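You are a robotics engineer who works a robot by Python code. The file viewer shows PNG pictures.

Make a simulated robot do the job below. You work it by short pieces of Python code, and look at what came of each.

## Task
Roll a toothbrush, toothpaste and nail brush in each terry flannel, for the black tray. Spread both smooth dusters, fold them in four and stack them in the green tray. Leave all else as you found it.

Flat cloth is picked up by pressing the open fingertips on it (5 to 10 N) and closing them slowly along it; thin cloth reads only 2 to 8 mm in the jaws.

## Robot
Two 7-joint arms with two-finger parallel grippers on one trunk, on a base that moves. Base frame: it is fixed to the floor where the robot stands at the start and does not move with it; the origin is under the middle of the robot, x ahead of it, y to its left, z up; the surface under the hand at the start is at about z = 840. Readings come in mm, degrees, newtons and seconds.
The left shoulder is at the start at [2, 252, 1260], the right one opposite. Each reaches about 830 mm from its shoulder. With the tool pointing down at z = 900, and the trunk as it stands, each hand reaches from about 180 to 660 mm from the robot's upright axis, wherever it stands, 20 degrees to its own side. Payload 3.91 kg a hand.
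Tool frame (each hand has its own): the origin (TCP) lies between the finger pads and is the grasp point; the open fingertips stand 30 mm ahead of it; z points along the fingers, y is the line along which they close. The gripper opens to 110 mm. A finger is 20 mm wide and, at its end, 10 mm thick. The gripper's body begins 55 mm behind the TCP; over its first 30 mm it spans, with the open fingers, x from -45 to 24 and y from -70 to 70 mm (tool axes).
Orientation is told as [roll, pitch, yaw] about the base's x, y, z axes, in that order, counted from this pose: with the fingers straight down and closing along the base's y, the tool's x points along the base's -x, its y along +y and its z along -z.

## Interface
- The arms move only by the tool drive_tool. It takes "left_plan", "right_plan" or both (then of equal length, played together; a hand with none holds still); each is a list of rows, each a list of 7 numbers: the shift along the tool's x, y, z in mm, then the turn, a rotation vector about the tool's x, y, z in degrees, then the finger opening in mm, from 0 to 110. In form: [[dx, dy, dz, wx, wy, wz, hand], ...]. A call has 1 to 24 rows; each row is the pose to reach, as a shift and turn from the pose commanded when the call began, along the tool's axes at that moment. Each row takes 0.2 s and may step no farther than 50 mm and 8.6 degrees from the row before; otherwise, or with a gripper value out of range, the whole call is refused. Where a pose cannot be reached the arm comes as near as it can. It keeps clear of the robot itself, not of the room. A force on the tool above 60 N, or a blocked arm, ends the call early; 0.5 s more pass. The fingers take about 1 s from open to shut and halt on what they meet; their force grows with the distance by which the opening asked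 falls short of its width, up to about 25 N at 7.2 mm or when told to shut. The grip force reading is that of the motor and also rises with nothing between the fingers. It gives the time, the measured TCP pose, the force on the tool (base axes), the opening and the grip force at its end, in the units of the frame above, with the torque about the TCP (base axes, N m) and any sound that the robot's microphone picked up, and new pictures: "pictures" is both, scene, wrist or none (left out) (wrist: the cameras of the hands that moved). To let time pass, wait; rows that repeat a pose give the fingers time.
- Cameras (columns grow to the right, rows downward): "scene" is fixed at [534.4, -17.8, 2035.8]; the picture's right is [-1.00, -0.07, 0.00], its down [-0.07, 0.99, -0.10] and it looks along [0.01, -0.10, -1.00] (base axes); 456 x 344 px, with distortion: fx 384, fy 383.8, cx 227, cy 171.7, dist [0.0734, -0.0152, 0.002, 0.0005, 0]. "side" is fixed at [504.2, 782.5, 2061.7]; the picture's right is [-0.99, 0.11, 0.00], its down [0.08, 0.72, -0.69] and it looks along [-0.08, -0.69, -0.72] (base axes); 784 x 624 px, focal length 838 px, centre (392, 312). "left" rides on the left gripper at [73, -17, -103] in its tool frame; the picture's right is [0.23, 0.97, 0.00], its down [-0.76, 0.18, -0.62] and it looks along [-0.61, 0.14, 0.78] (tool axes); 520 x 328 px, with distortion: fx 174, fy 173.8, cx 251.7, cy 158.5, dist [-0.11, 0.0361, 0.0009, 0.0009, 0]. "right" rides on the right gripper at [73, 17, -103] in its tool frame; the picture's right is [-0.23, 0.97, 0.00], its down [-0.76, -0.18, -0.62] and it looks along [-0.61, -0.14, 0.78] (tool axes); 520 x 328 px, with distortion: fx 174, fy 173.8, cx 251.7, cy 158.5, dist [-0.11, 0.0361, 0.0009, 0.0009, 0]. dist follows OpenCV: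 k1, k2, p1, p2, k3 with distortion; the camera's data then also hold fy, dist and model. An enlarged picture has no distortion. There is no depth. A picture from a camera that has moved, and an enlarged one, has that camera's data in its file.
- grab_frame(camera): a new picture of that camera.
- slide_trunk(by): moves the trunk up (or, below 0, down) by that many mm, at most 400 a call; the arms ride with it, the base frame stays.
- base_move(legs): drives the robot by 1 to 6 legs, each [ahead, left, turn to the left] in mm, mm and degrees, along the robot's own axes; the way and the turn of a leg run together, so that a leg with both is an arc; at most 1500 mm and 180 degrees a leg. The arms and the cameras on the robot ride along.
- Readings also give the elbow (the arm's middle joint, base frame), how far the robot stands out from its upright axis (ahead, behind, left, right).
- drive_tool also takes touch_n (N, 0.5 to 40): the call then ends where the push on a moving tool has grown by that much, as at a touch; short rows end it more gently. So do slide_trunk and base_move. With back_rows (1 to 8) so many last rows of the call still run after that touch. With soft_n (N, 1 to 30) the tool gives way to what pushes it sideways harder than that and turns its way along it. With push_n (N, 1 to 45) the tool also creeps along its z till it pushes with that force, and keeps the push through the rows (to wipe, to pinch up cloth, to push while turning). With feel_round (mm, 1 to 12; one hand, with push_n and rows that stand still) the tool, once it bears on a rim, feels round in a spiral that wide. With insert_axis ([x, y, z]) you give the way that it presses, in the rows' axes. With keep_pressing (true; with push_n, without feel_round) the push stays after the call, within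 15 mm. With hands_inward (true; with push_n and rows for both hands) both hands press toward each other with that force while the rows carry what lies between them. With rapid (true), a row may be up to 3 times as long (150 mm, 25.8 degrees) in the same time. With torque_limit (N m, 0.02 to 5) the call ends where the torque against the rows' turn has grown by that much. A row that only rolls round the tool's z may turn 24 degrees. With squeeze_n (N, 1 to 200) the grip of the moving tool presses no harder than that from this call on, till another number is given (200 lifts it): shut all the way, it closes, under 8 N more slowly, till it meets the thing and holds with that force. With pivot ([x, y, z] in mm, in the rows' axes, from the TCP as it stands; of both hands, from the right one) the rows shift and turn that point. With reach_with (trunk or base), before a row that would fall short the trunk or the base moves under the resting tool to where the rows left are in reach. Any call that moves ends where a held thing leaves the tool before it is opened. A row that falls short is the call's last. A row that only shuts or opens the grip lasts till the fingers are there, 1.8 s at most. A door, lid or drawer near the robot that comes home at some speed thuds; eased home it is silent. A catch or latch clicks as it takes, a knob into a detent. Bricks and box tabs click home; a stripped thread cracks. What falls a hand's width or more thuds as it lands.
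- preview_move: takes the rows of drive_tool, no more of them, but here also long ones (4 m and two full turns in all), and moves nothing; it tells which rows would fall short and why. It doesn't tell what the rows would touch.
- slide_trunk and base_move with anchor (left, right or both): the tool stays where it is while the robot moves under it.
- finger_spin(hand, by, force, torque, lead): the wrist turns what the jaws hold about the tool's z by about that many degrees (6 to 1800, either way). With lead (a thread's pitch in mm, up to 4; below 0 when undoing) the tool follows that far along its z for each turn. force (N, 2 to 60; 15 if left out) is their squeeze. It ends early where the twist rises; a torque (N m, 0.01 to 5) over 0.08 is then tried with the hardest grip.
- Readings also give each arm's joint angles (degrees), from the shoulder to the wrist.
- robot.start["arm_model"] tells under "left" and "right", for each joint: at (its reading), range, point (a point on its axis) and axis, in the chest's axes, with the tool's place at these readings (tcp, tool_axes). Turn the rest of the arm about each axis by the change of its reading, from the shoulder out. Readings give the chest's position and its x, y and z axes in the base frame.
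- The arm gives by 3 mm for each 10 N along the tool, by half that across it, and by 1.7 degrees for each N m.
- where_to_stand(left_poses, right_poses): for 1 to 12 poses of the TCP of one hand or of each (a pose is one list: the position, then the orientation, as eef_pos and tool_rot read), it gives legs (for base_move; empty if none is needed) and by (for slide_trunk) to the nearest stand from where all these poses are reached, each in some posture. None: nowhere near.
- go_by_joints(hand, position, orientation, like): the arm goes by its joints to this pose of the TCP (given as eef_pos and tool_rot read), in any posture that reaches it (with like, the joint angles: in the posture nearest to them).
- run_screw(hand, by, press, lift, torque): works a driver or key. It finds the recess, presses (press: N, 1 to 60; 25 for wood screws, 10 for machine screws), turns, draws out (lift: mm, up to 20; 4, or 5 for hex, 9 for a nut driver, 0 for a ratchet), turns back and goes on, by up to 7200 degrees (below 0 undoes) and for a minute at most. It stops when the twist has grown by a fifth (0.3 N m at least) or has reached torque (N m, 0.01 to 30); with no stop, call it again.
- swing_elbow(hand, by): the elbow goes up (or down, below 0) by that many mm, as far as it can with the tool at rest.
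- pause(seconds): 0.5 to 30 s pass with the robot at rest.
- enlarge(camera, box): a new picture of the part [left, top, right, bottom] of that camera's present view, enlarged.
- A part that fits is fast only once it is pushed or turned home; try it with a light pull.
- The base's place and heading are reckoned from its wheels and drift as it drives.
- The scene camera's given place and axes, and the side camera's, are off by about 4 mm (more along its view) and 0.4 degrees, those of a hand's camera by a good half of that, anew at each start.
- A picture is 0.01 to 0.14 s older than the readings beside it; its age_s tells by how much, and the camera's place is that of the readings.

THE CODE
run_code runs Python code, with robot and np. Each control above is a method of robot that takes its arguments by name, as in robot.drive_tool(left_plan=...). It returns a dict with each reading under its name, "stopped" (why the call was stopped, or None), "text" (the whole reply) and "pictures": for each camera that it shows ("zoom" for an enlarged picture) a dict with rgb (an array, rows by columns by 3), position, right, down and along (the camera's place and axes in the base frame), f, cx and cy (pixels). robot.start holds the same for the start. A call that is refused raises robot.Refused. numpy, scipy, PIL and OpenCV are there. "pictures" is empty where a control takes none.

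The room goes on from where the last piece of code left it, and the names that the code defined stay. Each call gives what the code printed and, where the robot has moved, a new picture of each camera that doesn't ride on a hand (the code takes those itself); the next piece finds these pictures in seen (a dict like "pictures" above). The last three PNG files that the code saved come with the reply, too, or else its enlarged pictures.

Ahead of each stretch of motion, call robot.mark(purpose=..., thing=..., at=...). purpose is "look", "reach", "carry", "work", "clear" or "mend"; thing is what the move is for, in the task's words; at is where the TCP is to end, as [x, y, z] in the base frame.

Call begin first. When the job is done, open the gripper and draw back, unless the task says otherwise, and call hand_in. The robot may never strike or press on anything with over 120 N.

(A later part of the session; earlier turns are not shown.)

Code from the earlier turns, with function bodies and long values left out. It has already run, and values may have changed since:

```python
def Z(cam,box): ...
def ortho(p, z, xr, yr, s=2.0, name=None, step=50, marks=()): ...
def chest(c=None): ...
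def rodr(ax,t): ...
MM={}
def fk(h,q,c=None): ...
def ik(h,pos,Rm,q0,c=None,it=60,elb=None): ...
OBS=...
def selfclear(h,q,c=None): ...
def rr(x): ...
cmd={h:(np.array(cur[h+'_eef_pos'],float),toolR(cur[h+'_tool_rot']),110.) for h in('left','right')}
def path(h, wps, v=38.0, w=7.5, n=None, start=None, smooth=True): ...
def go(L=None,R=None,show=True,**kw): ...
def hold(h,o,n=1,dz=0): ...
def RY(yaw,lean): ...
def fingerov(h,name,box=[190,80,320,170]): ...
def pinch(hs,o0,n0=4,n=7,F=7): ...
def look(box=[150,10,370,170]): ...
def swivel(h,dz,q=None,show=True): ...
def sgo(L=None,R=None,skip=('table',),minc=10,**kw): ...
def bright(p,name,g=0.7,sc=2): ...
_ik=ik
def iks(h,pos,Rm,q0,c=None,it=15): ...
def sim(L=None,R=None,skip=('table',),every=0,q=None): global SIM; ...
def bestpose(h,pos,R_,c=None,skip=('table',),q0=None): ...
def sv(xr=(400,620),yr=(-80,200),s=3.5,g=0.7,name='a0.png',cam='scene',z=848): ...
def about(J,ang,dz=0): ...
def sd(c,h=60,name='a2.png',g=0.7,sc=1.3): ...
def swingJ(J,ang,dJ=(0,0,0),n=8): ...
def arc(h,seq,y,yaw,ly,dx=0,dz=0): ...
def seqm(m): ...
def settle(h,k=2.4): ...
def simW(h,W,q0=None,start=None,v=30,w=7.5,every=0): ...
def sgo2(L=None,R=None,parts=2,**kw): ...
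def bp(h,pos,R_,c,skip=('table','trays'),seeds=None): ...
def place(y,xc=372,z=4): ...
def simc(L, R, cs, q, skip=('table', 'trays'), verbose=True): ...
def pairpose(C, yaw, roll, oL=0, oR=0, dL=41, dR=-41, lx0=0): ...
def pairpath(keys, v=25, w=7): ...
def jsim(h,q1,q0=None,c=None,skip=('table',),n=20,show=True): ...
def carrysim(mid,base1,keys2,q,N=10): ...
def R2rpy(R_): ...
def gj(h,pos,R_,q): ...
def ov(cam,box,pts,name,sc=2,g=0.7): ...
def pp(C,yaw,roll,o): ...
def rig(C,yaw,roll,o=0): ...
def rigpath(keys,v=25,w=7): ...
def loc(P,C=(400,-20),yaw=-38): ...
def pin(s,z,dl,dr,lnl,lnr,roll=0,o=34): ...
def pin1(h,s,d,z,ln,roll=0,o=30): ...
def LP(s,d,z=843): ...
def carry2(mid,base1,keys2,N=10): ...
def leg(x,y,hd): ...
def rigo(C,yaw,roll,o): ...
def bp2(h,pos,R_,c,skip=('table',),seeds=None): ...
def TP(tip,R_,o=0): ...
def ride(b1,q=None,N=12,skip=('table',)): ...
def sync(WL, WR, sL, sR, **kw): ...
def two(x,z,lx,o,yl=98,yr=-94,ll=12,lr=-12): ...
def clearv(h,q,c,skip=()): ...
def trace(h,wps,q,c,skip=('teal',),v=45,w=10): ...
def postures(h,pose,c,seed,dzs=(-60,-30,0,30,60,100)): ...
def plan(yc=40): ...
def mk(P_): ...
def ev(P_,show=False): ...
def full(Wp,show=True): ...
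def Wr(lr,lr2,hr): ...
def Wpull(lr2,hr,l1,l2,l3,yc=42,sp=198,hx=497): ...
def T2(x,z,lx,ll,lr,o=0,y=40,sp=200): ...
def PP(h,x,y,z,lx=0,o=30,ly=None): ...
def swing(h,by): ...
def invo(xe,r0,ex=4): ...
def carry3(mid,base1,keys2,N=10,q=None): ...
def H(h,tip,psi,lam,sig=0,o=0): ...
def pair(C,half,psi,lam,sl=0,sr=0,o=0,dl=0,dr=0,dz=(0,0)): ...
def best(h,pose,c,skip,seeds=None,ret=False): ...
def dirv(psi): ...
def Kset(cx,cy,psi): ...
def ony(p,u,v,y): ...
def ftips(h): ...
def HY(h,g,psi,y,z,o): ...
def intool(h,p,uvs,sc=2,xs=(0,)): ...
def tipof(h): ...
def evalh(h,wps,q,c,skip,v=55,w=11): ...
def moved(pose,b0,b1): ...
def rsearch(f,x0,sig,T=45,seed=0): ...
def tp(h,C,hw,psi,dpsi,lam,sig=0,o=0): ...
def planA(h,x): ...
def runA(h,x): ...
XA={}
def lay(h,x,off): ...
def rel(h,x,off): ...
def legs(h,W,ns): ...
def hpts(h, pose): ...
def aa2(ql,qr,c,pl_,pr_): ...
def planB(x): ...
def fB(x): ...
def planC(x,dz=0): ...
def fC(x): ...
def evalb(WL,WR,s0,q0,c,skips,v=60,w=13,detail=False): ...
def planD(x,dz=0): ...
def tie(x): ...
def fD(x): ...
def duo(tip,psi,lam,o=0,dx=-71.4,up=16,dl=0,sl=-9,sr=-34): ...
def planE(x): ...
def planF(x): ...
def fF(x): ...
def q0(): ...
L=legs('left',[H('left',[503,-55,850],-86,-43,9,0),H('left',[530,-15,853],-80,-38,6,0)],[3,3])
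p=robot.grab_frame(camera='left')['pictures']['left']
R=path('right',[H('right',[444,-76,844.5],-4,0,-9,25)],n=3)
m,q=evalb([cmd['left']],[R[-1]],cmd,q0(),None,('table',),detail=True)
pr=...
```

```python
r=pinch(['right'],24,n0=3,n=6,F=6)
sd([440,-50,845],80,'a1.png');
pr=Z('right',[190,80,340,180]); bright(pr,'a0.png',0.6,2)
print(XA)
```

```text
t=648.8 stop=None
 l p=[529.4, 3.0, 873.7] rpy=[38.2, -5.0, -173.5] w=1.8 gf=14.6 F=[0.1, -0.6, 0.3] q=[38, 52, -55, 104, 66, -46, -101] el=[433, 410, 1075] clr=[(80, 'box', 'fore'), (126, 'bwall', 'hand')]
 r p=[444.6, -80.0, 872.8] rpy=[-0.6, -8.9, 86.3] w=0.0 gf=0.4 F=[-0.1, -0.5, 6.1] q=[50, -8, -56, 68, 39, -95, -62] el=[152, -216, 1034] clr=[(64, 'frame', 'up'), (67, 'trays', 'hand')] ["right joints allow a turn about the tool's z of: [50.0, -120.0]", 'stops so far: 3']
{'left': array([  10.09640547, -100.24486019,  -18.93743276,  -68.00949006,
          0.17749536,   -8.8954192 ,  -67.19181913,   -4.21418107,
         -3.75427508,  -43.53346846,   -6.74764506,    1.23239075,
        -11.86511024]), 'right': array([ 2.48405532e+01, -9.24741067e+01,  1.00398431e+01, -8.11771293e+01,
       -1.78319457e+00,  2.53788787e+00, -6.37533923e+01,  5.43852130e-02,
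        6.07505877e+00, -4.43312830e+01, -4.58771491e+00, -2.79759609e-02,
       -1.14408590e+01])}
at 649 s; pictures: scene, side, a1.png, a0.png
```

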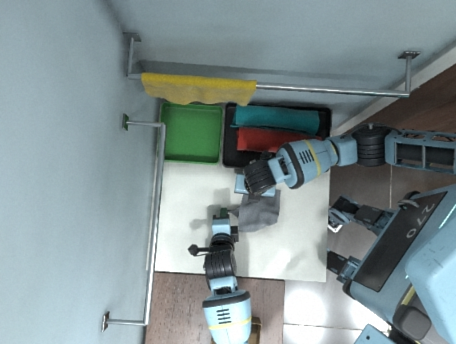

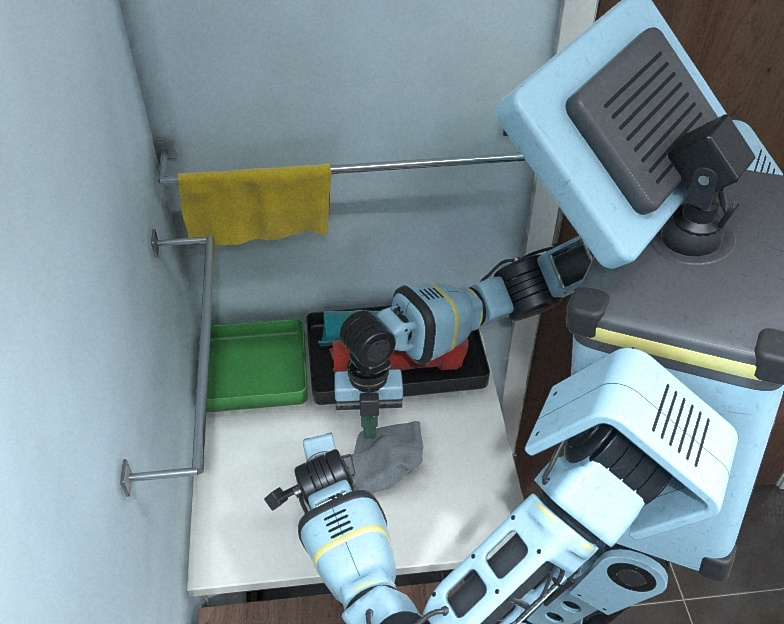

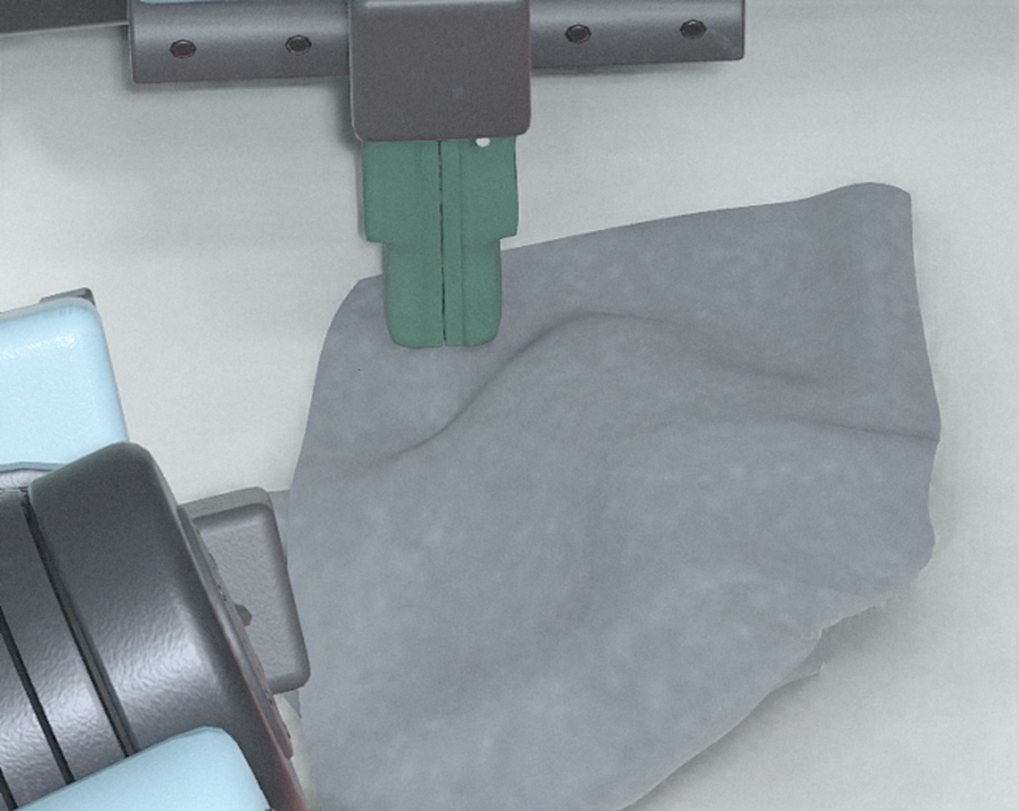

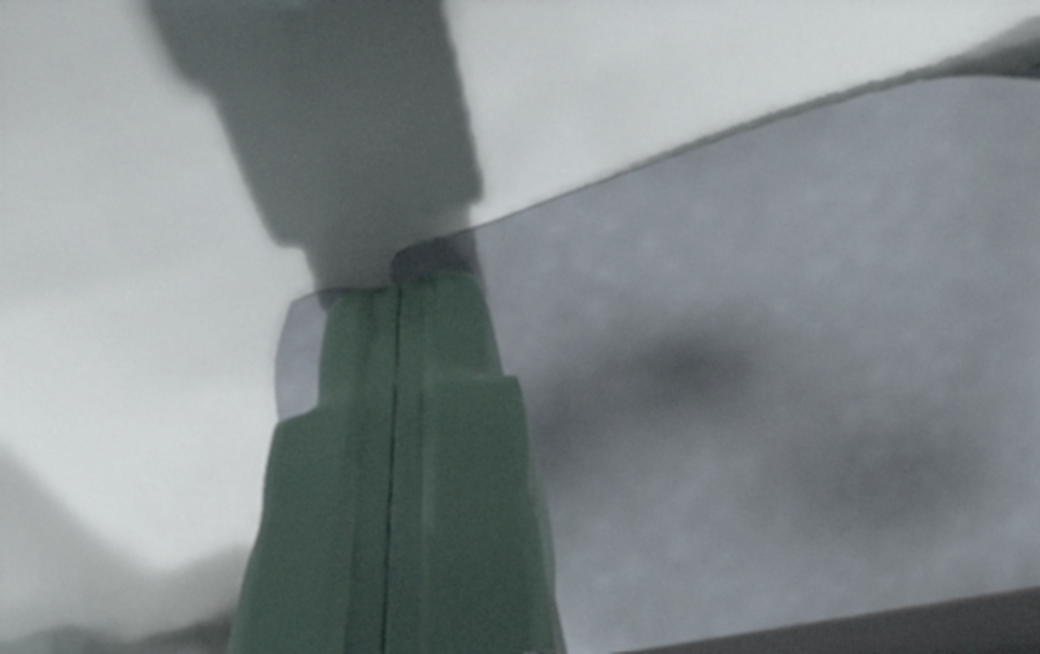

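```python
robot.mark(purpose='mend',thing='grey duster',at=[437,-80,876])
R=legs('right',[H('right',[444.5,-75.5,844],-4,0,-9,12),H('right',[443,-75.5,849],-3,0,-9,26),H('right',[438,-75.5,848],-2,0,-9,36),H('right',[438,-75.5,848],-2,0,-9,36)],[1,1,1,1])
r=sgo(None,R,skip=('table',),minc=10)
sd([440,-50,845],80,'a1.png');
pr=Z('right',[190,80,340,180]); bright(pr,'a0.png',0.6,2)
ortho(pr,842,(390,490),(-120,-30),8,'a2.png',10);
```

```text
sim right {'c': (61, 'frame', 'up', 2), 's': 74, 'e': 0.1} [ 50.  -7. -56.  70.  40. -97. -63.] [ 150. -219. 1033.]
sim arm-arm 53
preview: every row is in reach
t=650.1 stop=None
 l p=[529.5, 2.9, 873.9] rpy=[38.2, -5.0, -173.5] w=1.8 gf=14.7 F=[0.1, -0.7, 0.2] q=[38, 52, -55, 104, 66, -46, -101] el=[433, 410, 1075] clr=[(81, 'box', 'fore'), (124, 'bwall', 'hand')]
 r p=[437.2, -81.3, 875.3] rpy=[0.2, -9.2, 87.6] w=36.0 gf=0.0 F=[-0.7, 0.2, -0.1] q=[50, -7, -56, 70, 40, -97, -63] el=[149, -219, 1032] clr=[(61, 'frame', 'up'), (68, 'trays', 'hand')] ["right joints allow a turn about the tool's z of: [50.0, -120.0]", 'stops so far: 3']
at 650 s; pictures: scene, side, a1.png, a0.png, a2.png
```

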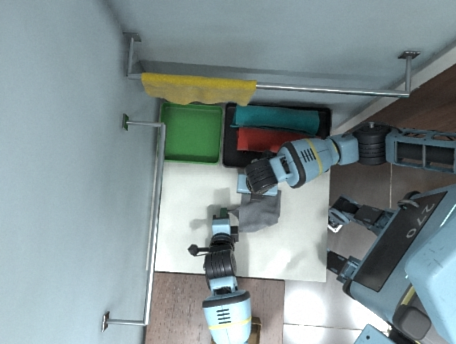

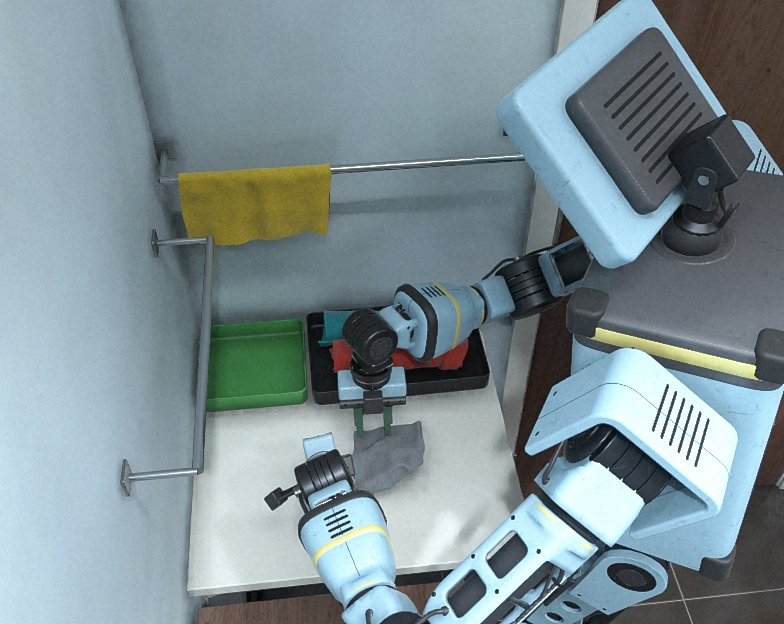

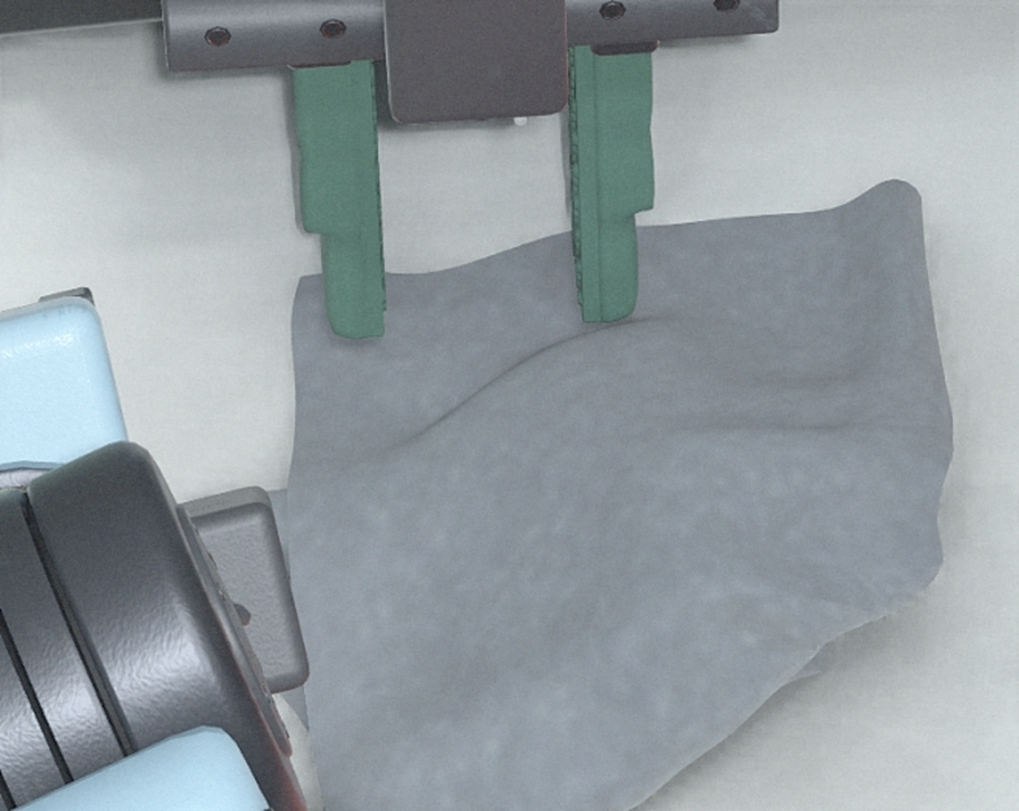

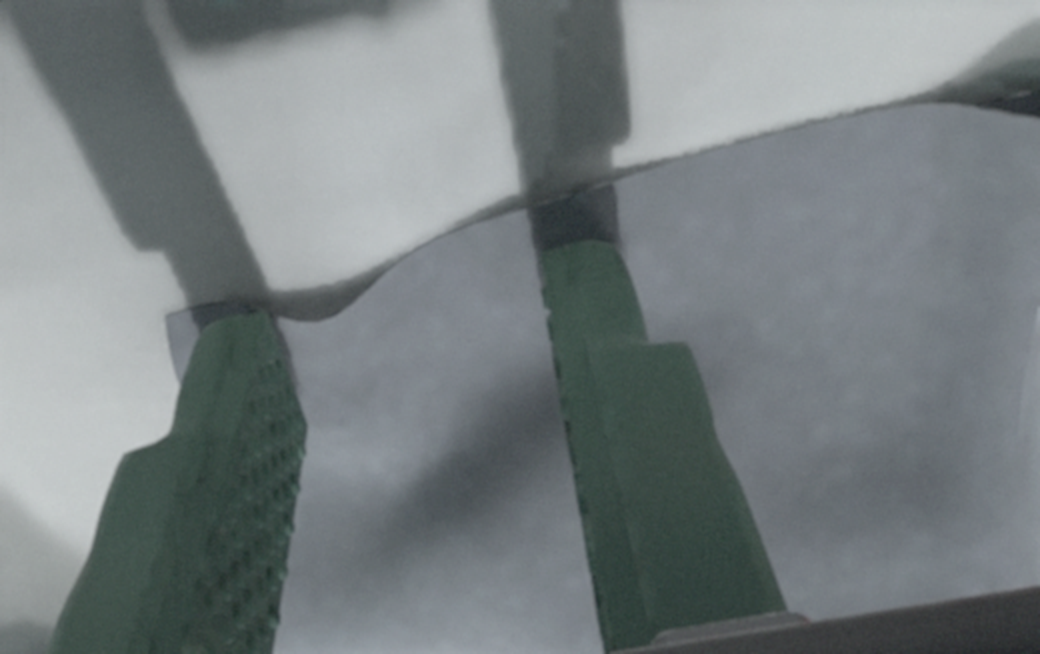

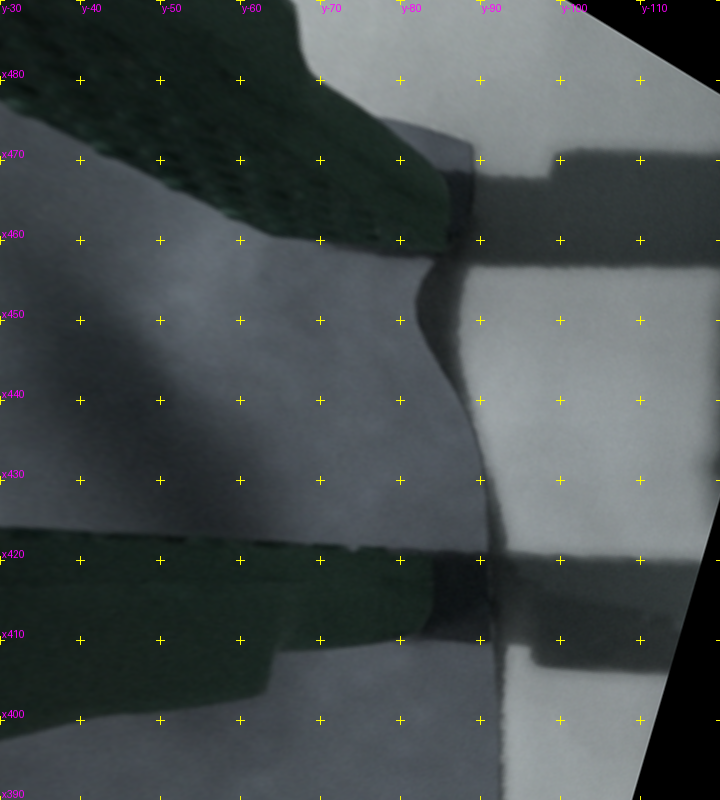

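```python
robot.mark(purpose='mend',thing='grey duster',at=[437,-80,872])
r=pinch(['right'],36,n0=3,n=8,F=7)
sd([440,-50,845],80,'a1.png');
pr=Z('right',[190,80,340,180]); bright(pr,'a0.png',0.6,2)
```

```text
t=654.4 stop=None
 l p=[529.4, 3.0, 873.5] rpy=[38.2, -5.0, -173.5] w=1.8 gf=15.0 F=[0.0, -0.1, 0.1] q=[38, 52, -55, 104, 66, -46, -101] el=[433, 410, 1075] clr=[(80, 'box', 'fore'), (126, 'bwall', 'hand')]
 r p=[437.9, -79.3, 872.4] rpy=[0.4, -9.1, 87.9] w=2.0 gf=14.3 F=[-0.1, -0.7, 6.2] q=[50, -8, -56, 69, 40, -96, -63] el=[151, -217, 1032] clr=[(63, 'frame', 'up'), (67, 'trays', 'hand')] ["right joints allow a turn about the tool's z of: [50.0, -120.0]", 'stops so far: 3']
at 654 s; pictures: scene, side, a1.png, a0.png
```

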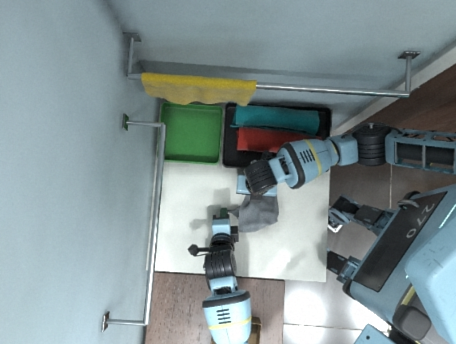

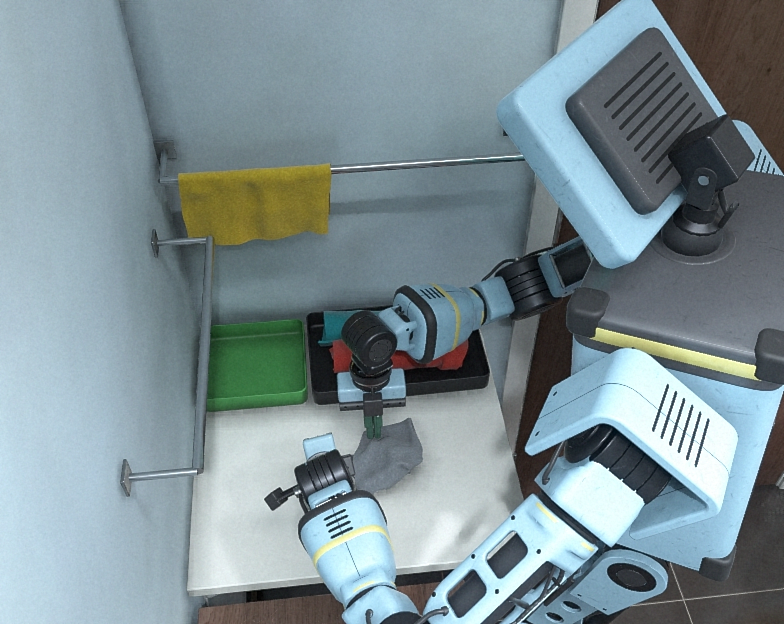

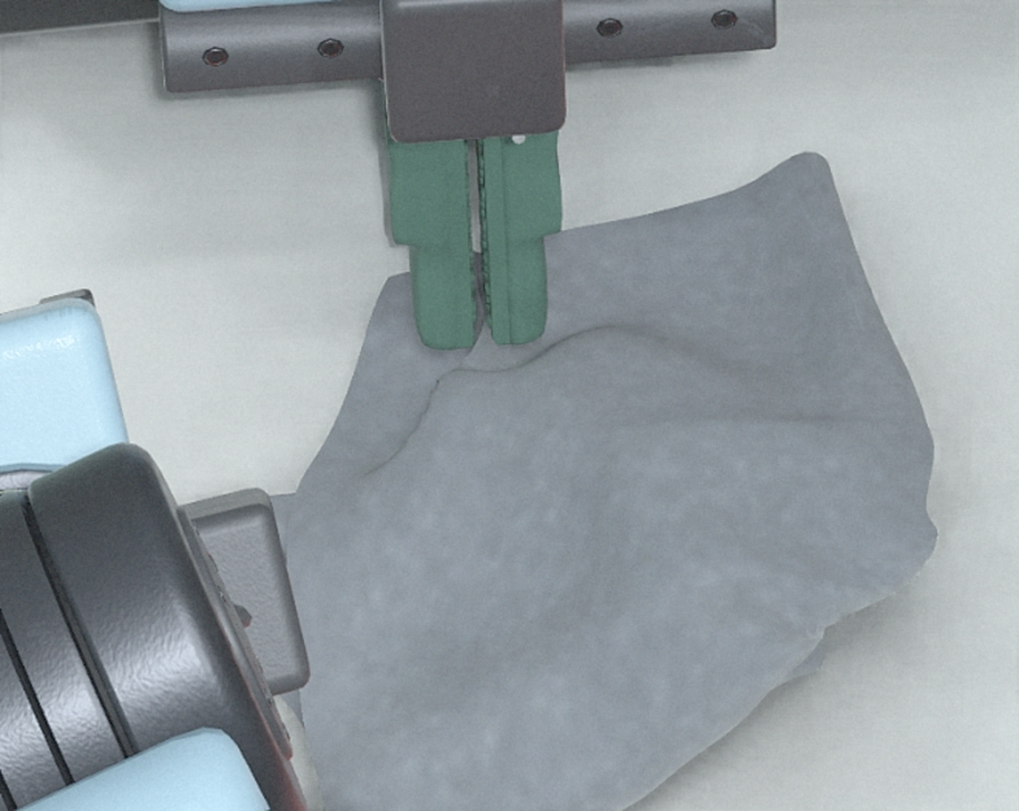

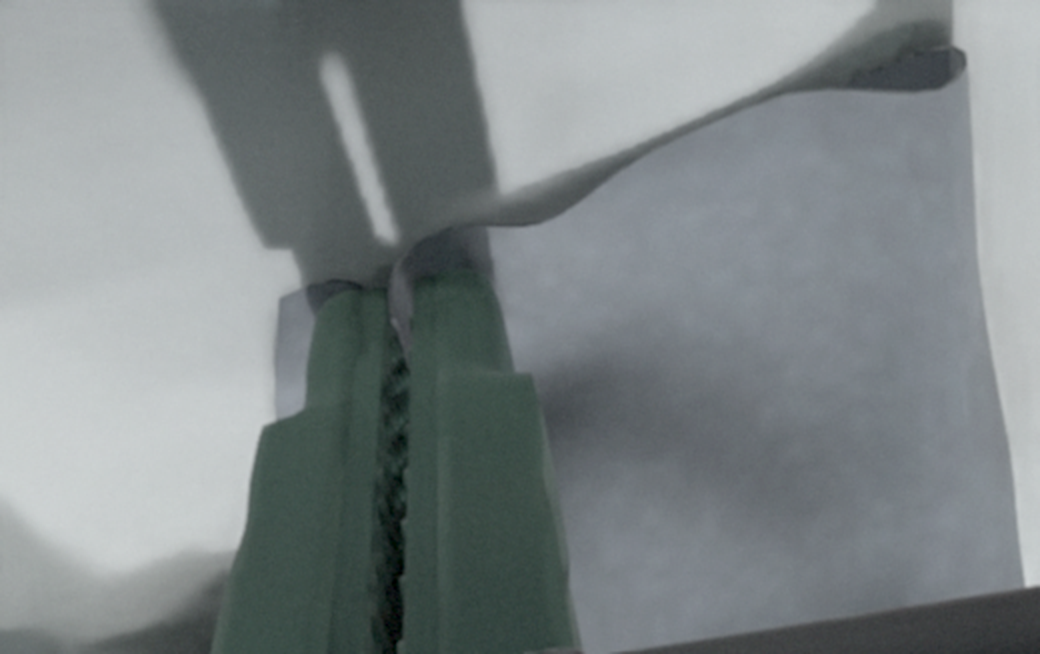

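```python
settle('right')
def planF(x):
    X=np.array([572+x[0],5+x[1],0.]); pp=-6+x[2]; d_=dirv(pp); u_=dirv(pp+90)
    PL=[(-35,42,930),(-25,100,1040),(0,116,1105),(0,117,1078),(-65,118,1013),(-130,118,950),(-62,118,935),(-20,119,888),(-3,120,849)]
    PR=[(-112,-98,895),(-62,-104,995),(0,-104,1060),(0,-105,1031),(-65,-106,966),(-130,-106,903),(-88,-107,897),(-62,-108,872),(-52,-109,849)]
    # key orientations at W0(idx0), hang(idx2), back(idx5), end(idx8)
    def ori(keys):
        k=np.array(keys,float); return np.array([np.interp(range(9),[0,2,5,8],k[:,j]) for j in range(3)]).T
    oL=ori([(-65+x[3],-35+x[4],-5+x[5]),(-50+x[6],-40+x[7],-30+x[8]),(-50+x[9],-20+x[10],-25+x[11]),(-50+x[12],-5+x[13],-10+x[14])])
    oR=ori([(-6+x[15],-20+x[16],-9+x[17]),(-6+x[18],-58+x[19],-5+x[20]),(-6+x[21],-25+x[22],-8+x[23]),(pp,-4+x[24],-10+x[25])])
    WL=[H('left',X+d_*p[0]+u_*p[1]+[0,0,p[2]],*o,0) for p,o in zip(PL,oL)]
    WR=[H('right',X+d_*p[0]+u_*p[1]+[0,0,p[2]],*o,0) for p,o in zip(PR,oR)]
    return WL,WR
WL,WR=planF(np.zeros(26))
m,q=evalb(WL,WR,cmd,q0(),None,('table',),detail=True)
```

```text
0 (54, 'err') (36, 'frame up') 82 [36, 63, -49, 127, 41, -61, -62] [46, 0, -57, 92, 30, -90, -55] [113, -249, 1010]
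1 (8, 'jl') (23, 'frame up') 121 [40, 70, -40, 142, 39, -81, -47] [51, 1, -56, 100, 22, -86, -53] [131, -262, 1031]
2 (-1, 'err') (24, 'frame up') 139 [79, 68, -72, 142, 38, -99, -30] [54, -1, -57, 97, 9, -72, -51] [146, -259, 1045]
3 (21, 'jl') (31, 'frame up') 137 [78, 67, -73, 138, 42, -99, -34] [56, -3, -56, 91, 19, -77, -54] [159, -254, 1056]
4 (-121, 'err') (24, 'frame up') 136 [59, 60, -65, 142, 35, -107, -33] [50, 1, -57, 98, 22, -84, -53] [125, -261, 1026]
5 (-266, 'err') (21, 'frame up') 123 [47, 53, -68, 142, 28, -113, -30] [43, 5, -59, 101, 26, -89, -52] [90, -264, 1000]
6 (14, 'jl') (29, 'frame up') 134 [49, 59, -62, 133, 39, -99, -41] [50, -2, -56, 85, 33, -89, -57] [133, -247, 1026]
7 (54, 'err') (43, 'j2') 135 [49, 58, -62, 118, 45, -90, -51] [54, -8, -55, 67, 37, -87, -63] [164, -226, 1050]
8 (54, 'err') (26, 'j2') 138 [49, 55, -63, 106, 50, -85, -59] [64, -11, -67, 49, 55, -80, -64] [196, -224, 1095]
at 654 s; pictures: none, as the robot has not moved
```

```python
sigF=np.array([15,8,5]+[10,10,10]*4+[8,8,6]*3+[3,5],float)
def fF(x):
    if abs(x[0])>45 or x[1]<-20 or x[1]>20 or abs(x[2])>12: return -1e9
    if -5+x[13]<-16 or -4+x[24]<-8 or abs(-10+x[14])>28 or abs(-10+x[25])>25: return -1e9
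    WL,WR=planF(x); m,_=evalb(WL,WR,cmd,q0(),None,('table',),v=90,w=20)
    return np.minimum(m,36).min()*2+np.minimum(m,36).mean()*2-0.25*np.sum((x/sigF)**2)
x0=np.zeros(26); x0[0]=15; x0[8]=15; x0[11]=5; x0[10]=-15; x0[5]=5
xF=rsearch(fF,x0,sigF,T=100)
print(xF.round(0)); WL,WR=planF(xF); m,q=evalb(WL,WR,cmd,q0(),None,('table',),detail=True)
```

```text
evals 887 score 125.8
[ 40. -14. -12.  -3.   3. -24.  -0. -10.   9.  18.   5.   7.  -2.   4.
   4.  -4.  -7.  -7. -29.  -1.  -5. -25.  -3.  10.  -3. -12.]
0 (51, 'err') (43, 'frame up') 61 [39, 50, -54, 123, 15, -82, -57] [43, 0, -55, 92, 28, -79, -56] [102, -242, 999]
1 (44, 'jl') (45, 'frame up') 97 [41, 64, -40, 132, 29, -82, -52] [48, -4, -56, 97, 9, -83, -42] [132, -232, 1019]
2 (44, 'jl') (37, 'j2') 133 [44, 66, -33, 132, 33, -81, -47] [61, -9, -66, 86, -5, -84, -23] [184, -229, 1078]
3 (51, 'err') (34, 'j2') 102 [50, 58, -38, 126, 36, -95, -50] [68, -9, -71, 79, 10, -86, -18] [202, -236, 1112]
4 (51, 'err') (40, 'j2') 76 [56, 61, -55, 130, 42, -101, -35] [62, -8, -73, 85, 14, -95, -16] [182, -234, 1077]
5 (47, 'jl') (48, 'j2') 54 [60, 60, -70, 131, 48, -103, -22] [55, -7, -75, 87, 17, -100, -15] [160, -226, 1045]
6 (54, 'err') (44, 'frame up') 83 [63, 58, -69, 115, 54, -93, -42] [57, -5, -68, 79, 28, -88, -28] [164, -241, 1056]
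7 (54, 'err') (42, 'frame up') 138 [63, 54, -70, 98, 58, -85, -59] [58, -5, -63, 67, 40, -78, -43] [168, -241, 1061]
8 (53, 'err') (42, 'j2') 164 [63, 49, -72, 86, 63, -81, -74] [59, -8, -58, 52, 53, -73, -60] [178, -232, 1071]
at 654 s; pictures: none, as the robot has not moved
```

```python
print({k:v for k,v in OBS.items()})
def planG(X,pp,y,dz=0):
    d_=dirv(pp); u_=dirv(pp+90); M=X-d_*60; p2=pp-90; off=np.array([-7,0,0])
    WL=[H('left',X+u_*118+[0,0,885],-52,-8,-10,26),H('left',M+d_*45+u_*55+[0,0,900],p2+20+y[0],y[1],-10+y[2],52),H('left',M+d_*27+[0,0,872],p2,0,-8+y[3],52),H('left',M+d_*27+[0,0,843],p2,0,-8+y[3],52)]
    WR=[H('right',X-d_*36-u_*109+off+[0,0,885],pp-8,-8,-20,40),H('right',M-d_*(45+y[10])-u_*60+off+[0,0,900],pp-50+y[4],y[5],-22+y[6],52),H('right',M-d_*39+off+[0,0,874],p2,0,-26+y[7],52),H('right',M-d_*39+off+[0,0,846],p2,0,-26+y[7],52)]
    K=[duo(M+d_*27+[0,-12,935],p2+6+y[8],-18+y[9],dx=-72,up=6,sl=-8+y[3],sr=-26+y[7]),duo([618,-110,968+dz],-94,-40,dx=-72,up=10,sl=-10,sr=-30),duo([666,-215,968+dz],-92,-55,dx=-72,up=10,sl=-10,sr=-30),duo([672,-300,937+dz],-92,-57,dx=-72,up=10,dl=-5,sl=-10,sr=-30),duo([672,-237,855+dz],-92,-42,dx=-72,up=8,sl=-10,sr=-29)]
    return WL+[k[0] for k in K],WR+[k[1] for k in K]
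X_=np.array([612,-9,0.])
WL,WR=planF(xF); m,q1=evalb(WL,WR,cmd,q0(),None,('table',))
GL,GR=planG(X_,-18,np.zeros(11))
m,q=evalb(GL,GR,{'left':WL[-1],'right':WR[-1]},q1,None,('table','trays'),detail=True)
```

```text
{'rwall': ([-900, -900, 0], [900, -356, 2500]), 'bwall': ([754, -900, 0], [900, 1500, 2500]), 'table': ([209, -360, 815], [760, 178, 838]), 'counter': ([325, 188, 0], [760, 1500, 790]), 'box': ([400, 300, 790], [600, 480, 900]), 'trays': ([212, -355, 838], [750, -156, 876]), 'rrail': ([170, -290, 1256], [752, -270, 1276]), 'rrail_s': ([166, -360, 1256], [184, -270, 1276]), 'brail': ([662, -198, 1209], [680, 226, 1228]), 'yellow': ([482, -292, 1140], [720, -255, 1276]), 'frame': ([70, -900, 0], [185, -338, 2500])}
0 (54, 'err') (45, 'j2') 165 [63, 54, -71, 96, 57, -80, -67] [61, -7, -58, 58, 49, -77, -47] [181, -239, 1079]
1 (54, 'err') (38, 'j2') 82 [69, 47, -76, 96, 61, -84, -97] [49, -9, -58, 81, 29, -87, 9] [148, -209, 1028]
2 (51, 'err') (-32, 'j2') 22 [69, 41, -79, 94, 61, -80, -112] [56, -20, -78, 65, 21, -83, 64] [189, -154, 1068]
3 (54, 'err') (-35, 'j2') 22 [66, 40, -80, 91, 59, -77, -113] [55, -21, -79, 61, 20, -79, 64] [184, -148, 1061]
4 (54, 'err') (-3816, 'err') 28 [67, 50, -70, 102, 69, -71, -109] [127, -21, -136, 69, 116, -62, 109] [220, -181, 1393]
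5 (41, 'brail wrist') (-270, 'err') 33 [64, 43, -64, 93, 68, -52, -104] [82, -19, -98, 64, 32, -94, 47] [236, -192, 1176]
6 (21, 'bwall hand') (-22, 'j2') 27 [65, 26, -60, 66, 78, -37, -122] [83, -19, -106, 48, 27, -84, 36] [236, -196, 1177]
7 (15, 'bwall hand') (-10, 'j2') 8 [69, 5, -54, 31, 90, -34, -147] [80, -16, -112, 38, 22, -75, 35] [227, -208, 1155]
8 (16, 'bwall hand') (-591, 'err') 9 [67, 9, -64, 34, 81, -38, -137] [65, -19, -77, 28, 1, -67, 28] [208, -178, 1102]
at 654 s; pictures: none, as the robot has not moved
```

```python
def scan(h,pose,seed,skip=('table','trays')):
    q,e,er=_ik(h,pose[0],pose[1],np.array(seed,float),None,it=80); out=[]
    if e+er>1: return []
    rg=MM[h][4]
    for sgn in(1,-1):
        qq=q.copy(); prevn=None
        for k in range(60):
            P,Rr,ax=fk(h,qq); J=np.vstack([np.cross(ax,P[7]-P[:7]).T/300,ax.T]); nv=np.linalg.svd(J)[2][-1]
            if prevn is None: nv=nv*np.sign(nv[2])*sgn
            elif nv@prevn<0: nv=-nv
            prevn=nv
            out.append((sgn*k,qq.copy()))
            qn=qq+nv*4
            if ((qn<rg[:,0])|(qn>rg[:,1])).any(): break
            qq,e,er=ik(h,pose[0],pose[1],qn,it=4)
            if e+er>1: break
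    out.sort(key=lambda t:t[0]); res=[]
    for k,qq in out:
        cl=clearv(h,qq,None,skip); jm=min((qq-rg[:,0]).min(),(rg[:,1]-qq).min())
        res.append((min(cl[0]+(15 if cl[2]=='hand' else 5),selfclear(h,qq)-5,30+6*(qq[1]+10),4*jm-2),cl,selfclear(h,qq),qq.round().astype(int).tolist(),fk(h,qq)[0][3].round().astype(int).tolist()))
    return res
def bs(pose,seed=[50,-9,-70,75,20,-85,50],h='right'):
    r_=scan(h,pose,seed)
    return max(r_,key=lambda t:t[0]) if r_ else None
for x,y in[(510,20),(480,0),(450,0),(450,-25),(420,-10)]:
    for ps in(-108,-92,-80,-70):
        for sg in(-26,-12):
            b=bs(H('right',[x,y,846],ps,0,sg,0)); print(x,y,ps,sg,None if b is None else (round(b[0]),)+b[1:])
for g in GR[4:]: print(g[0].round(),bs(g))
```

```text
510 20 -108 -26 (-28, (113, 'rrail_s', 'up'), 73, [63, -20, -90, 61, 32, -76, 72], [202, -166, 1089])
510 20 -108 -12 None
510 20 -92 -26 (0, (88, 'frame', 'up'), 81, [63, -15, -89, 66, 35, -70, 56], [196, -192, 1084])
510 20 -92 -12 None
510 20 -80 -26 (16, (71, 'frame', 'up'), 89, [65, -12, -90, 68, 40, -65, 44], [196, -209, 1088])
510 20 -80 -12 None
510 20 -70 -26 (26, (60, 'frame', 'up'), 94, [66, -11, -91, 68, 46, -61, 32], [196, -220, 1093])
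510 20 -70 -12 (-35, (93, 'rrail_s', 'up'), 82, [69, -21, -90, 50, 59, -70, 21], [218, -169, 1120])
480 0 -108 -26 (15, (77, 'frame', 'up'), 82, [61, -13, -90, 73, 29, -80, 75], [188, -203, 1074])
480 0 -108 -12 (-10, (88, 'rrail_s', 'up'), 87, [68, -17, -91, 62, 51, -79, 67], [211, -191, 1110])
480 0 -92 -26 (41, (53, 'frame', 'up'), 92, [62, -8, -89, 77, 33, -74, 59], [180, -227, 1071])
480 0 -92 -12 (3, (80, 'frame', 'up'), 90, [67, -14, -89, 64, 51, -77, 50], [206, -202, 1104])
480 0 -80 -26 (53, (51, 'frame', 'up'), 85, [56, -6, -81, 79, 31, -73, 39], [160, -229, 1047])
480 0 -80 -12 (10, (72, 'frame', 'up'), 93, [67, -13, -89, 65, 53, -75, 37], [204, -209, 1103])
480 0 -70 -26 (56, (55, 'frame', 'up'), 79, [52, -6, -75, 79, 32, -72, 23], [148, -225, 1032])
480 0 -70 -12 (15, (67, 'frame', 'up'), 96, [69, -13, -90, 64, 57, -73, 27], [206, -215, 1109])
450 0 -108 -26 (36, (61, 'frame', 'up'), 86, [60, -9, -91, 82, 27, -84, 78], [176, -219, 1063])
450 0 -108 -12 (16, (70, 'frame', 'up'), 90, [65, -12, -89, 72, 46, -84, 70], [196, -210, 1090])
450 0 -92 -26 (58, (55, 'frame', 'up'), 78, [52, -5, -82, 85, 23, -81, 54], [146, -225, 1031])
450 0 -92 -12 (29, (58, 'frame', 'up'), 95, [66, -10, -90, 74, 49, -80, 55], [195, -223, 1092])
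450 0 -80 -26 (62, (60, 'frame', 'up'), 67, [46, -4, -74, 87, 22, -79, 35], [125, -220, 1009])
450 0 -80 -12 (36, (50, 'frame', 'up'), 98, [66, -9, -89, 74, 51, -78, 42], [193, -230, 1092])
450 0 -70 -26 (59, (54, 'frame', 'up'), 71, [46, -3, -72, 87, 27, -77, 23], [121, -226, 1008])
450 0 -70 -12 (41, (44, 'frame', 'up'), 103, [68, -8, -91, 74, 55, -75, 32], [195, -237, 1099])
450 -25 -108 -26 (55, (53, 'frame', 'up'), 82, [55, -6, -84, 84, 22, -86, 71], [155, -227, 1040])
450 -25 -108 -12 (37, (48, 'frame', 'up'), 100, [67, -9, -90, 74, 49, -82, 70], [195, -233, 1097])
450 -25 -92 -26 (60, (61, 'frame', 'up'), 65, [45, -4, -72, 87, 17, -83, 45], [119, -219, 1005])
450 -25 -92 -12 (48, (44, 'frame', 'up'), 97, [63, -7, -84, 76, 45, -83, 51], [181, -236, 1077])
450 -25 -80 -26 (60, (58, 'frame', 'up'), 65, [43, -3, -68, 88, 20, -81, 29], [109, -222, 998])
450 -25 -80 -12 (50, (50, 'frame', 'up'), 89, [58, -7, -78, 76, 41, -85, 34], [168, -230, 1056])
450 -25 -70 -26 (57, (52, 'frame', 'up'), 68, [43, -1, -66, 88, 25, -78, 17], [106, -228, 997])
450 -25 -70 -12 (51, (51, 'frame', 'up'), 86, [56, -6, -75, 76, 41, -85, 21], [162, -229, 1049])
420 -10 -108 -26 (61, (57, 'frame', 'up'), 74, [50, -5, -84, 90, 18, -90, 72], [139, -223, 1022])
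420 -10 -108 -12 (47, (45, 'frame', 'up'), 97, [63, -7, -89, 81, 44, -87, 74], [182, -235, 1078])
420 -10 -92 -26 (59, (54, 'frame', 'up'), 68, [44, -2, -76, 93, 17, -86, 50], [111, -226, 1000])
420 -10 -92 -12 (53, (53, 'frame', 'up'), 83, [55, -6, -79, 83, 37, -90, 51], [157, -227, 1043])
420 -10 -80 -26 (57, (57, 'frame', 'up'), 62, [40, -1, -70, 95, 18, -83, 32], [94, -223, 987])
420 -10 -80 -12 (56, (51, 'frame', 'up'), 82, [53, -5, -77, 84, 37, -89, 37], [151, -229, 1037])
420 -10 -70 -26 (56, (51, 'frame', 'up'), 66, [40, 0, -68, 95, 23, -81, 20], [90, -229, 986])
420 -10 -70 -12 (58, (53, 'frame', 'up'), 79, [51, -5, -74, 84, 37, -89, 24], [145, -227, 1030])
[499.  14. 966.] None
[532. -83. 996.] (np.float64(-22.13042297067122), (65, 'rrail_s', 'up'), 94, [76, -19, -91, 64, 22, -97, 41], [228, -189, 1149])
[ 580. -185.  989.] (np.float64(-15.111759539230782), (66, 'rrail_s', 'up'), 95, [75, -18, -90, 48, 9, -87, 28], [225, -195, 1143])
[ 586. -268.  955.] (np.float64(3.614957264678857), (70, 'rrail_s', 'up'), 97, [72, -14, -91, 38, 2, -76, 26], [215, -208, 1125])
[ 586. -214.  880.] None
at 654 s; pictures: none, as the robot has not moved
```

```python
def clow(dz=55):
    cp,cR=chest(); hd=dirv(-32.7); k=dz/55
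    return {'chest position':cp+hd*42*k-[0,0,dz],'chest axes':(rodr(cR[:,1],np.radians(6*k))@cR).T}
def scan(h,pose,seed,c=None,skip=('table','trays')):
    q,e,er=_ik(h,pose[0],pose[1],np.array(seed,float),c,it=80); out=[]
    if e+er>1: return []
    rg=MM[h][4]
    for sgn in(1,-1):
        qq=q.copy(); prevn=None
        for k in range(45):
            P,Rr,ax=fk(h,qq,c); J=np.vstack([np.cross(ax,P[7]-P[:7]).T/300,ax.T]); nv=np.linalg.svd(J)[2][-1]
            if prevn is None: nv=nv*np.sign(nv[2])*sgn
            elif nv@prevn<0: nv=-nv
            prevn=nv; out.append((sgn*k,qq.copy())); qn=qq+nv*5
            if ((qn<rg[:,0])|(qn>rg[:,1])).any(): break
            qq,e,er=_ik(h,pose[0],pose[1],qn,c,it=6)
            if e+er>1: break
    out.sort(key=lambda t:t[0]); res=[]
    for k,qq in out:
        cl=clearv(h,qq,c,skip); jm=min((qq-rg[:,0]).min(),(rg[:,1]-qq).min()); s_=selfclear(h,qq,c)
        res.append((round(min(cl[0]+(15 if cl[2]=='hand' else 5),s_-5,30+6*(qq[1]+10),4*jm-2)),cl,s_,qq.round().astype(int).tolist(),fk(h,qq,c)[0][3].round().astype(int).tolist()))
    return res
def bs(pose,c=None,seed=[50,-9,-70,75,20,-85,50],h='right'):
    r_=scan(h,pose,seed,c)
    return max(r_,key=lambda t:t[0]) if r_ else None
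cL=clow()
for x,y,ps in[(510,20,-108),(510,0,-100),(490,0,-100),(480,0,-92),(450,-25,-92)]:
    print(x,y,ps,bs(H('right',[x,y,846],ps,0,-26,0),cL))
for g in GR[4:]: print(g[0].round(),bs(g,cL))
for g in GL[2:]: print('L',g[0].round(),bs(g,cL,[66,40,-80,91,59,-77,-113],'left'))
```

```text
510 20 -108 (-17, (79, 'frame', 'up'), 95, [75, -18, -92, 76, 37, -85, 81], [249, -208, 1058])
510 0 -100 (16, (56, 'frame', 'up'), 104, [74, -12, -90, 81, 37, -83, 72], [240, -237, 1050])
490 0 -100 (27, (46, 'frame', 'up'), 109, [76, -11, -93, 86, 38, -84, 76], [239, -249, 1054])
480 0 -92 (42, (37, 'frame', 'up'), 98, [64, -8, -82, 91, 28, -88, 59], [205, -245, 1000])
450 -25 -92 (55, (56, 'frame', 'up'), 68, [47, -6, -68, 100, 13, -97, 44], [146, -224, 937])
[499.  14. 966.] None
[532. -83. 996.] (-13, (63, 'rrail_s', 'up'), 91, [90, -17, -92, 77, 32, -107, 48], [272, -227, 1133])
[ 580. -185.  989.] (17, (44, 'frame', 'up'), 107, [88, -12, -93, 67, 18, -100, 31], [263, -254, 1119])
[ 586. -268.  955.] (38, (33, 'frame', 'up'), 105, [67, -8, -66, 64, -21, -91, 8], [218, -253, 1019])
[ 586. -214.  880.] (35, (36, 'rwall', 'up'), 116, [80, -9, -94, 59, 20, -83, 37], [245, -262, 1075])
L [577.   2. 902.] (96, (88, 'bwall', 'hand'), 240, [73, 46, -71, 109, 62, -91, -107], [530, 318, 1085])
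L [577.   2. 873.] (103, (88, 'bwall', 'hand'), 244, [84, 47, -90, 106, 65, -78, -103], [542, 313, 1121])
L [578.  -1. 963.] (55, (50, 'brail', 'wrist'), 237, [83, 57, -76, 115, 75, -73, -101], [531, 368, 1138])
L [614. -91. 991.] (41, (36, 'brail', 'wrist'), 247, [87, 52, -81, 106, 72, -49, -91], [542, 336, 1142])
L [ 662. -191.  985.] (21, (6, 'bwall', 'hand'), 204, [114, 32, -127, 85, 111, -5, -105], [555, 223, 1239])
L [ 668. -275.  953.] (15, (0, 'bwall', 'hand'), 166, [104, 17, -123, 63, 158, -6, -150], [538, 139, 1193])
L [ 667. -217.  877.] (16, (1, 'bwall', 'hand'), 157, [108, 14, -141, 66, 158, -8, -143], [534, 128, 1206])
at 654 s; pictures: none, as the robot has not moved
```

```python
def fF(x):
    if not(-5<x[0]<12) or x[1]<-27 or x[1]>0 or not(-1<x[2]<6): return -1e9
    if -5+x[13]<-16 or -4+x[24]<-8 or abs(-10+x[14])>28 or abs(-10+x[25])>25: return -1e9
    WL,WR=planF(x); m,_=evalb(WL,WR,cmd,q0(),None,('table',),v=90,w=20)
    xx=x-xn
    return np.minimum(m,36).min()*2+np.minimum(m,36).mean()*2-0.25*np.sum((xx/sigF)**2)
xn=np.zeros(26); xn[1]=-22; xn[2]=2
x0=xF.copy(); x0[:3]=[8,-24,0]; x0[11]-=10; x0[8]-=10; x0[18]=-15; x0[21]=-12
sg_=sigF.copy(); sg_[:3]=[4,3,2]
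xF2=rsearch(fF,x0,sg_,T=130)
print(xF2.round(0)); WL,WR=planF(xF2); m,q=evalb(WL,WR,cmd,q0(),None,('table',),detail=True)
```

```text
evals 1070 score 136.3
[  9. -22.  -1.  -0.   7.  -3.   5.   6.  14.  11.  14.   4.  -2.   0.
   6.  -9.  10.  -0. -28.   1.  -3. -17.  -2.   5.  -4.  -6.]
0 (52, 'err') (46, 'frame up') 70 [44, 55, -52, 122, 42, -74, -63] [49, -3, -53, 83, 34, -96, -50] [138, -239, 1027]
1 (39, 'jl') (38, 'frame up') 114 [50, 64, -43, 134, 49, -87, -52] [54, -4, -56, 94, 17, -94, -38] [151, -247, 1044]
2 (39, 'jl') (39, 'j2') 120 [59, 60, -41, 133, 49, -102, -44] [59, -9, -63, 88, -6, -87, -27] [179, -228, 1070]
3 (50, 'err') (35, 'j2') 106 [75, 61, -63, 127, 56, -101, -39] [59, -9, -60, 84, 4, -87, -32] [181, -226, 1072]
4 (47, 'jl') (46, 'frame up') 90 [85, 58, -86, 132, 59, -101, -24] [51, -4, -60, 93, 9, -93, -34] [143, -239, 1032]
5 (43, 'jl') (37, 'frame up') 71 [82, 51, -96, 133, 60, -103, -13] [44, 1, -61, 99, 14, -96, -35] [104, -248, 1002]
6 (54, 'err') (37, 'frame up') 95 [83, 56, -95, 121, 61, -90, -32] [49, -2, -56, 86, 26, -89, -47] [131, -247, 1024]
7 (54, 'err') (41, 'frame up') 138 [79, 56, -95, 109, 63, -77, -46] [53, -5, -53, 70, 36, -84, -59] [153, -239, 1043]
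8 (53, 'err') (35, 'j2') 158 [76, 56, -95, 100, 67, -68, -59] [57, -9, -51, 52, 45, -81, -73] [176, -226, 1066]
at 654 s; pictures: none, as the robot has not moved
```

```python
xF2[2]=1; WL,WR=planF(xF2)
robot.mark(purpose='mend',thing='grey duster',at=[float(v) for v in WL[2][0].round()])
r0=H('right',tipof('right')+[2,-2,14],-3,-2,-9,0); l0=H('left',tipof('left')+[2,8,16],-78,-37,4,0)
L,R=sync([l0]+WL[:3],[r0]+WR[:3],cmd['left'],cmd['right'],v=30,w=6.5)
print(len(L))
r=sgo(L,R,skip=('table',),minc=10)
sd([560,-10,960],190,'a0.png');
bright(robot.grab_frame(camera='left')['pictures']['left'],'a1.png',0.6,2); bright(robot.grab_frame(camera='right')['pictures']['right'],'a2.png',0.6,2)
```

```text
14
sim left {'c': (84, 'brail', 'hand', 13), 's': 166, 'e': 0} [  58.   60.  -41.  133.   49. -102.  -44.] [ 472.  424. 1163.]
sim right {'c': (34, 'frame', 'up', 8), 's': 77, 'e': 0} [ 59.  -9. -63.  87.  -6. -86. -27.] [ 180. -226. 1071.]
sim arm-arm 62
preview: every row is in reach
t=657.7 stop=None
 l p=[575.5, 104.4, 1125.4] rpy=[34.7, 12.8, -125.7] w=1.8 gf=14.8 F=[0.3, -0.6, 0.0] q=[58, 60, -40, 133, 49, -102, -44] el=[471, 425, 1161] clr=[(82, 'brail', 'hand'), (174, 'bwall', 'hand')]
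 r p=[547.9, -110.4, 1076.0] rpy=[-57.7, -4.1, 62.4] w=2.0 gf=14.7 F=[-0.7, 0.7, 0.0] q=[59, -9, -63, 87, -6, -87, -27] el=[180, -227, 1071] clr=[(53, 'frame', 'up'), (71, 'rwall', 'up')] ["left joints allow a turn about the tool's z of: [130.0, -230.0]", "right joints allow a turn about the tool's z of: [30.0, -200.0]", 'stops so far: 3']
at 659 s; pictures: scene, side, a0.png, a1.png, a2.png
```

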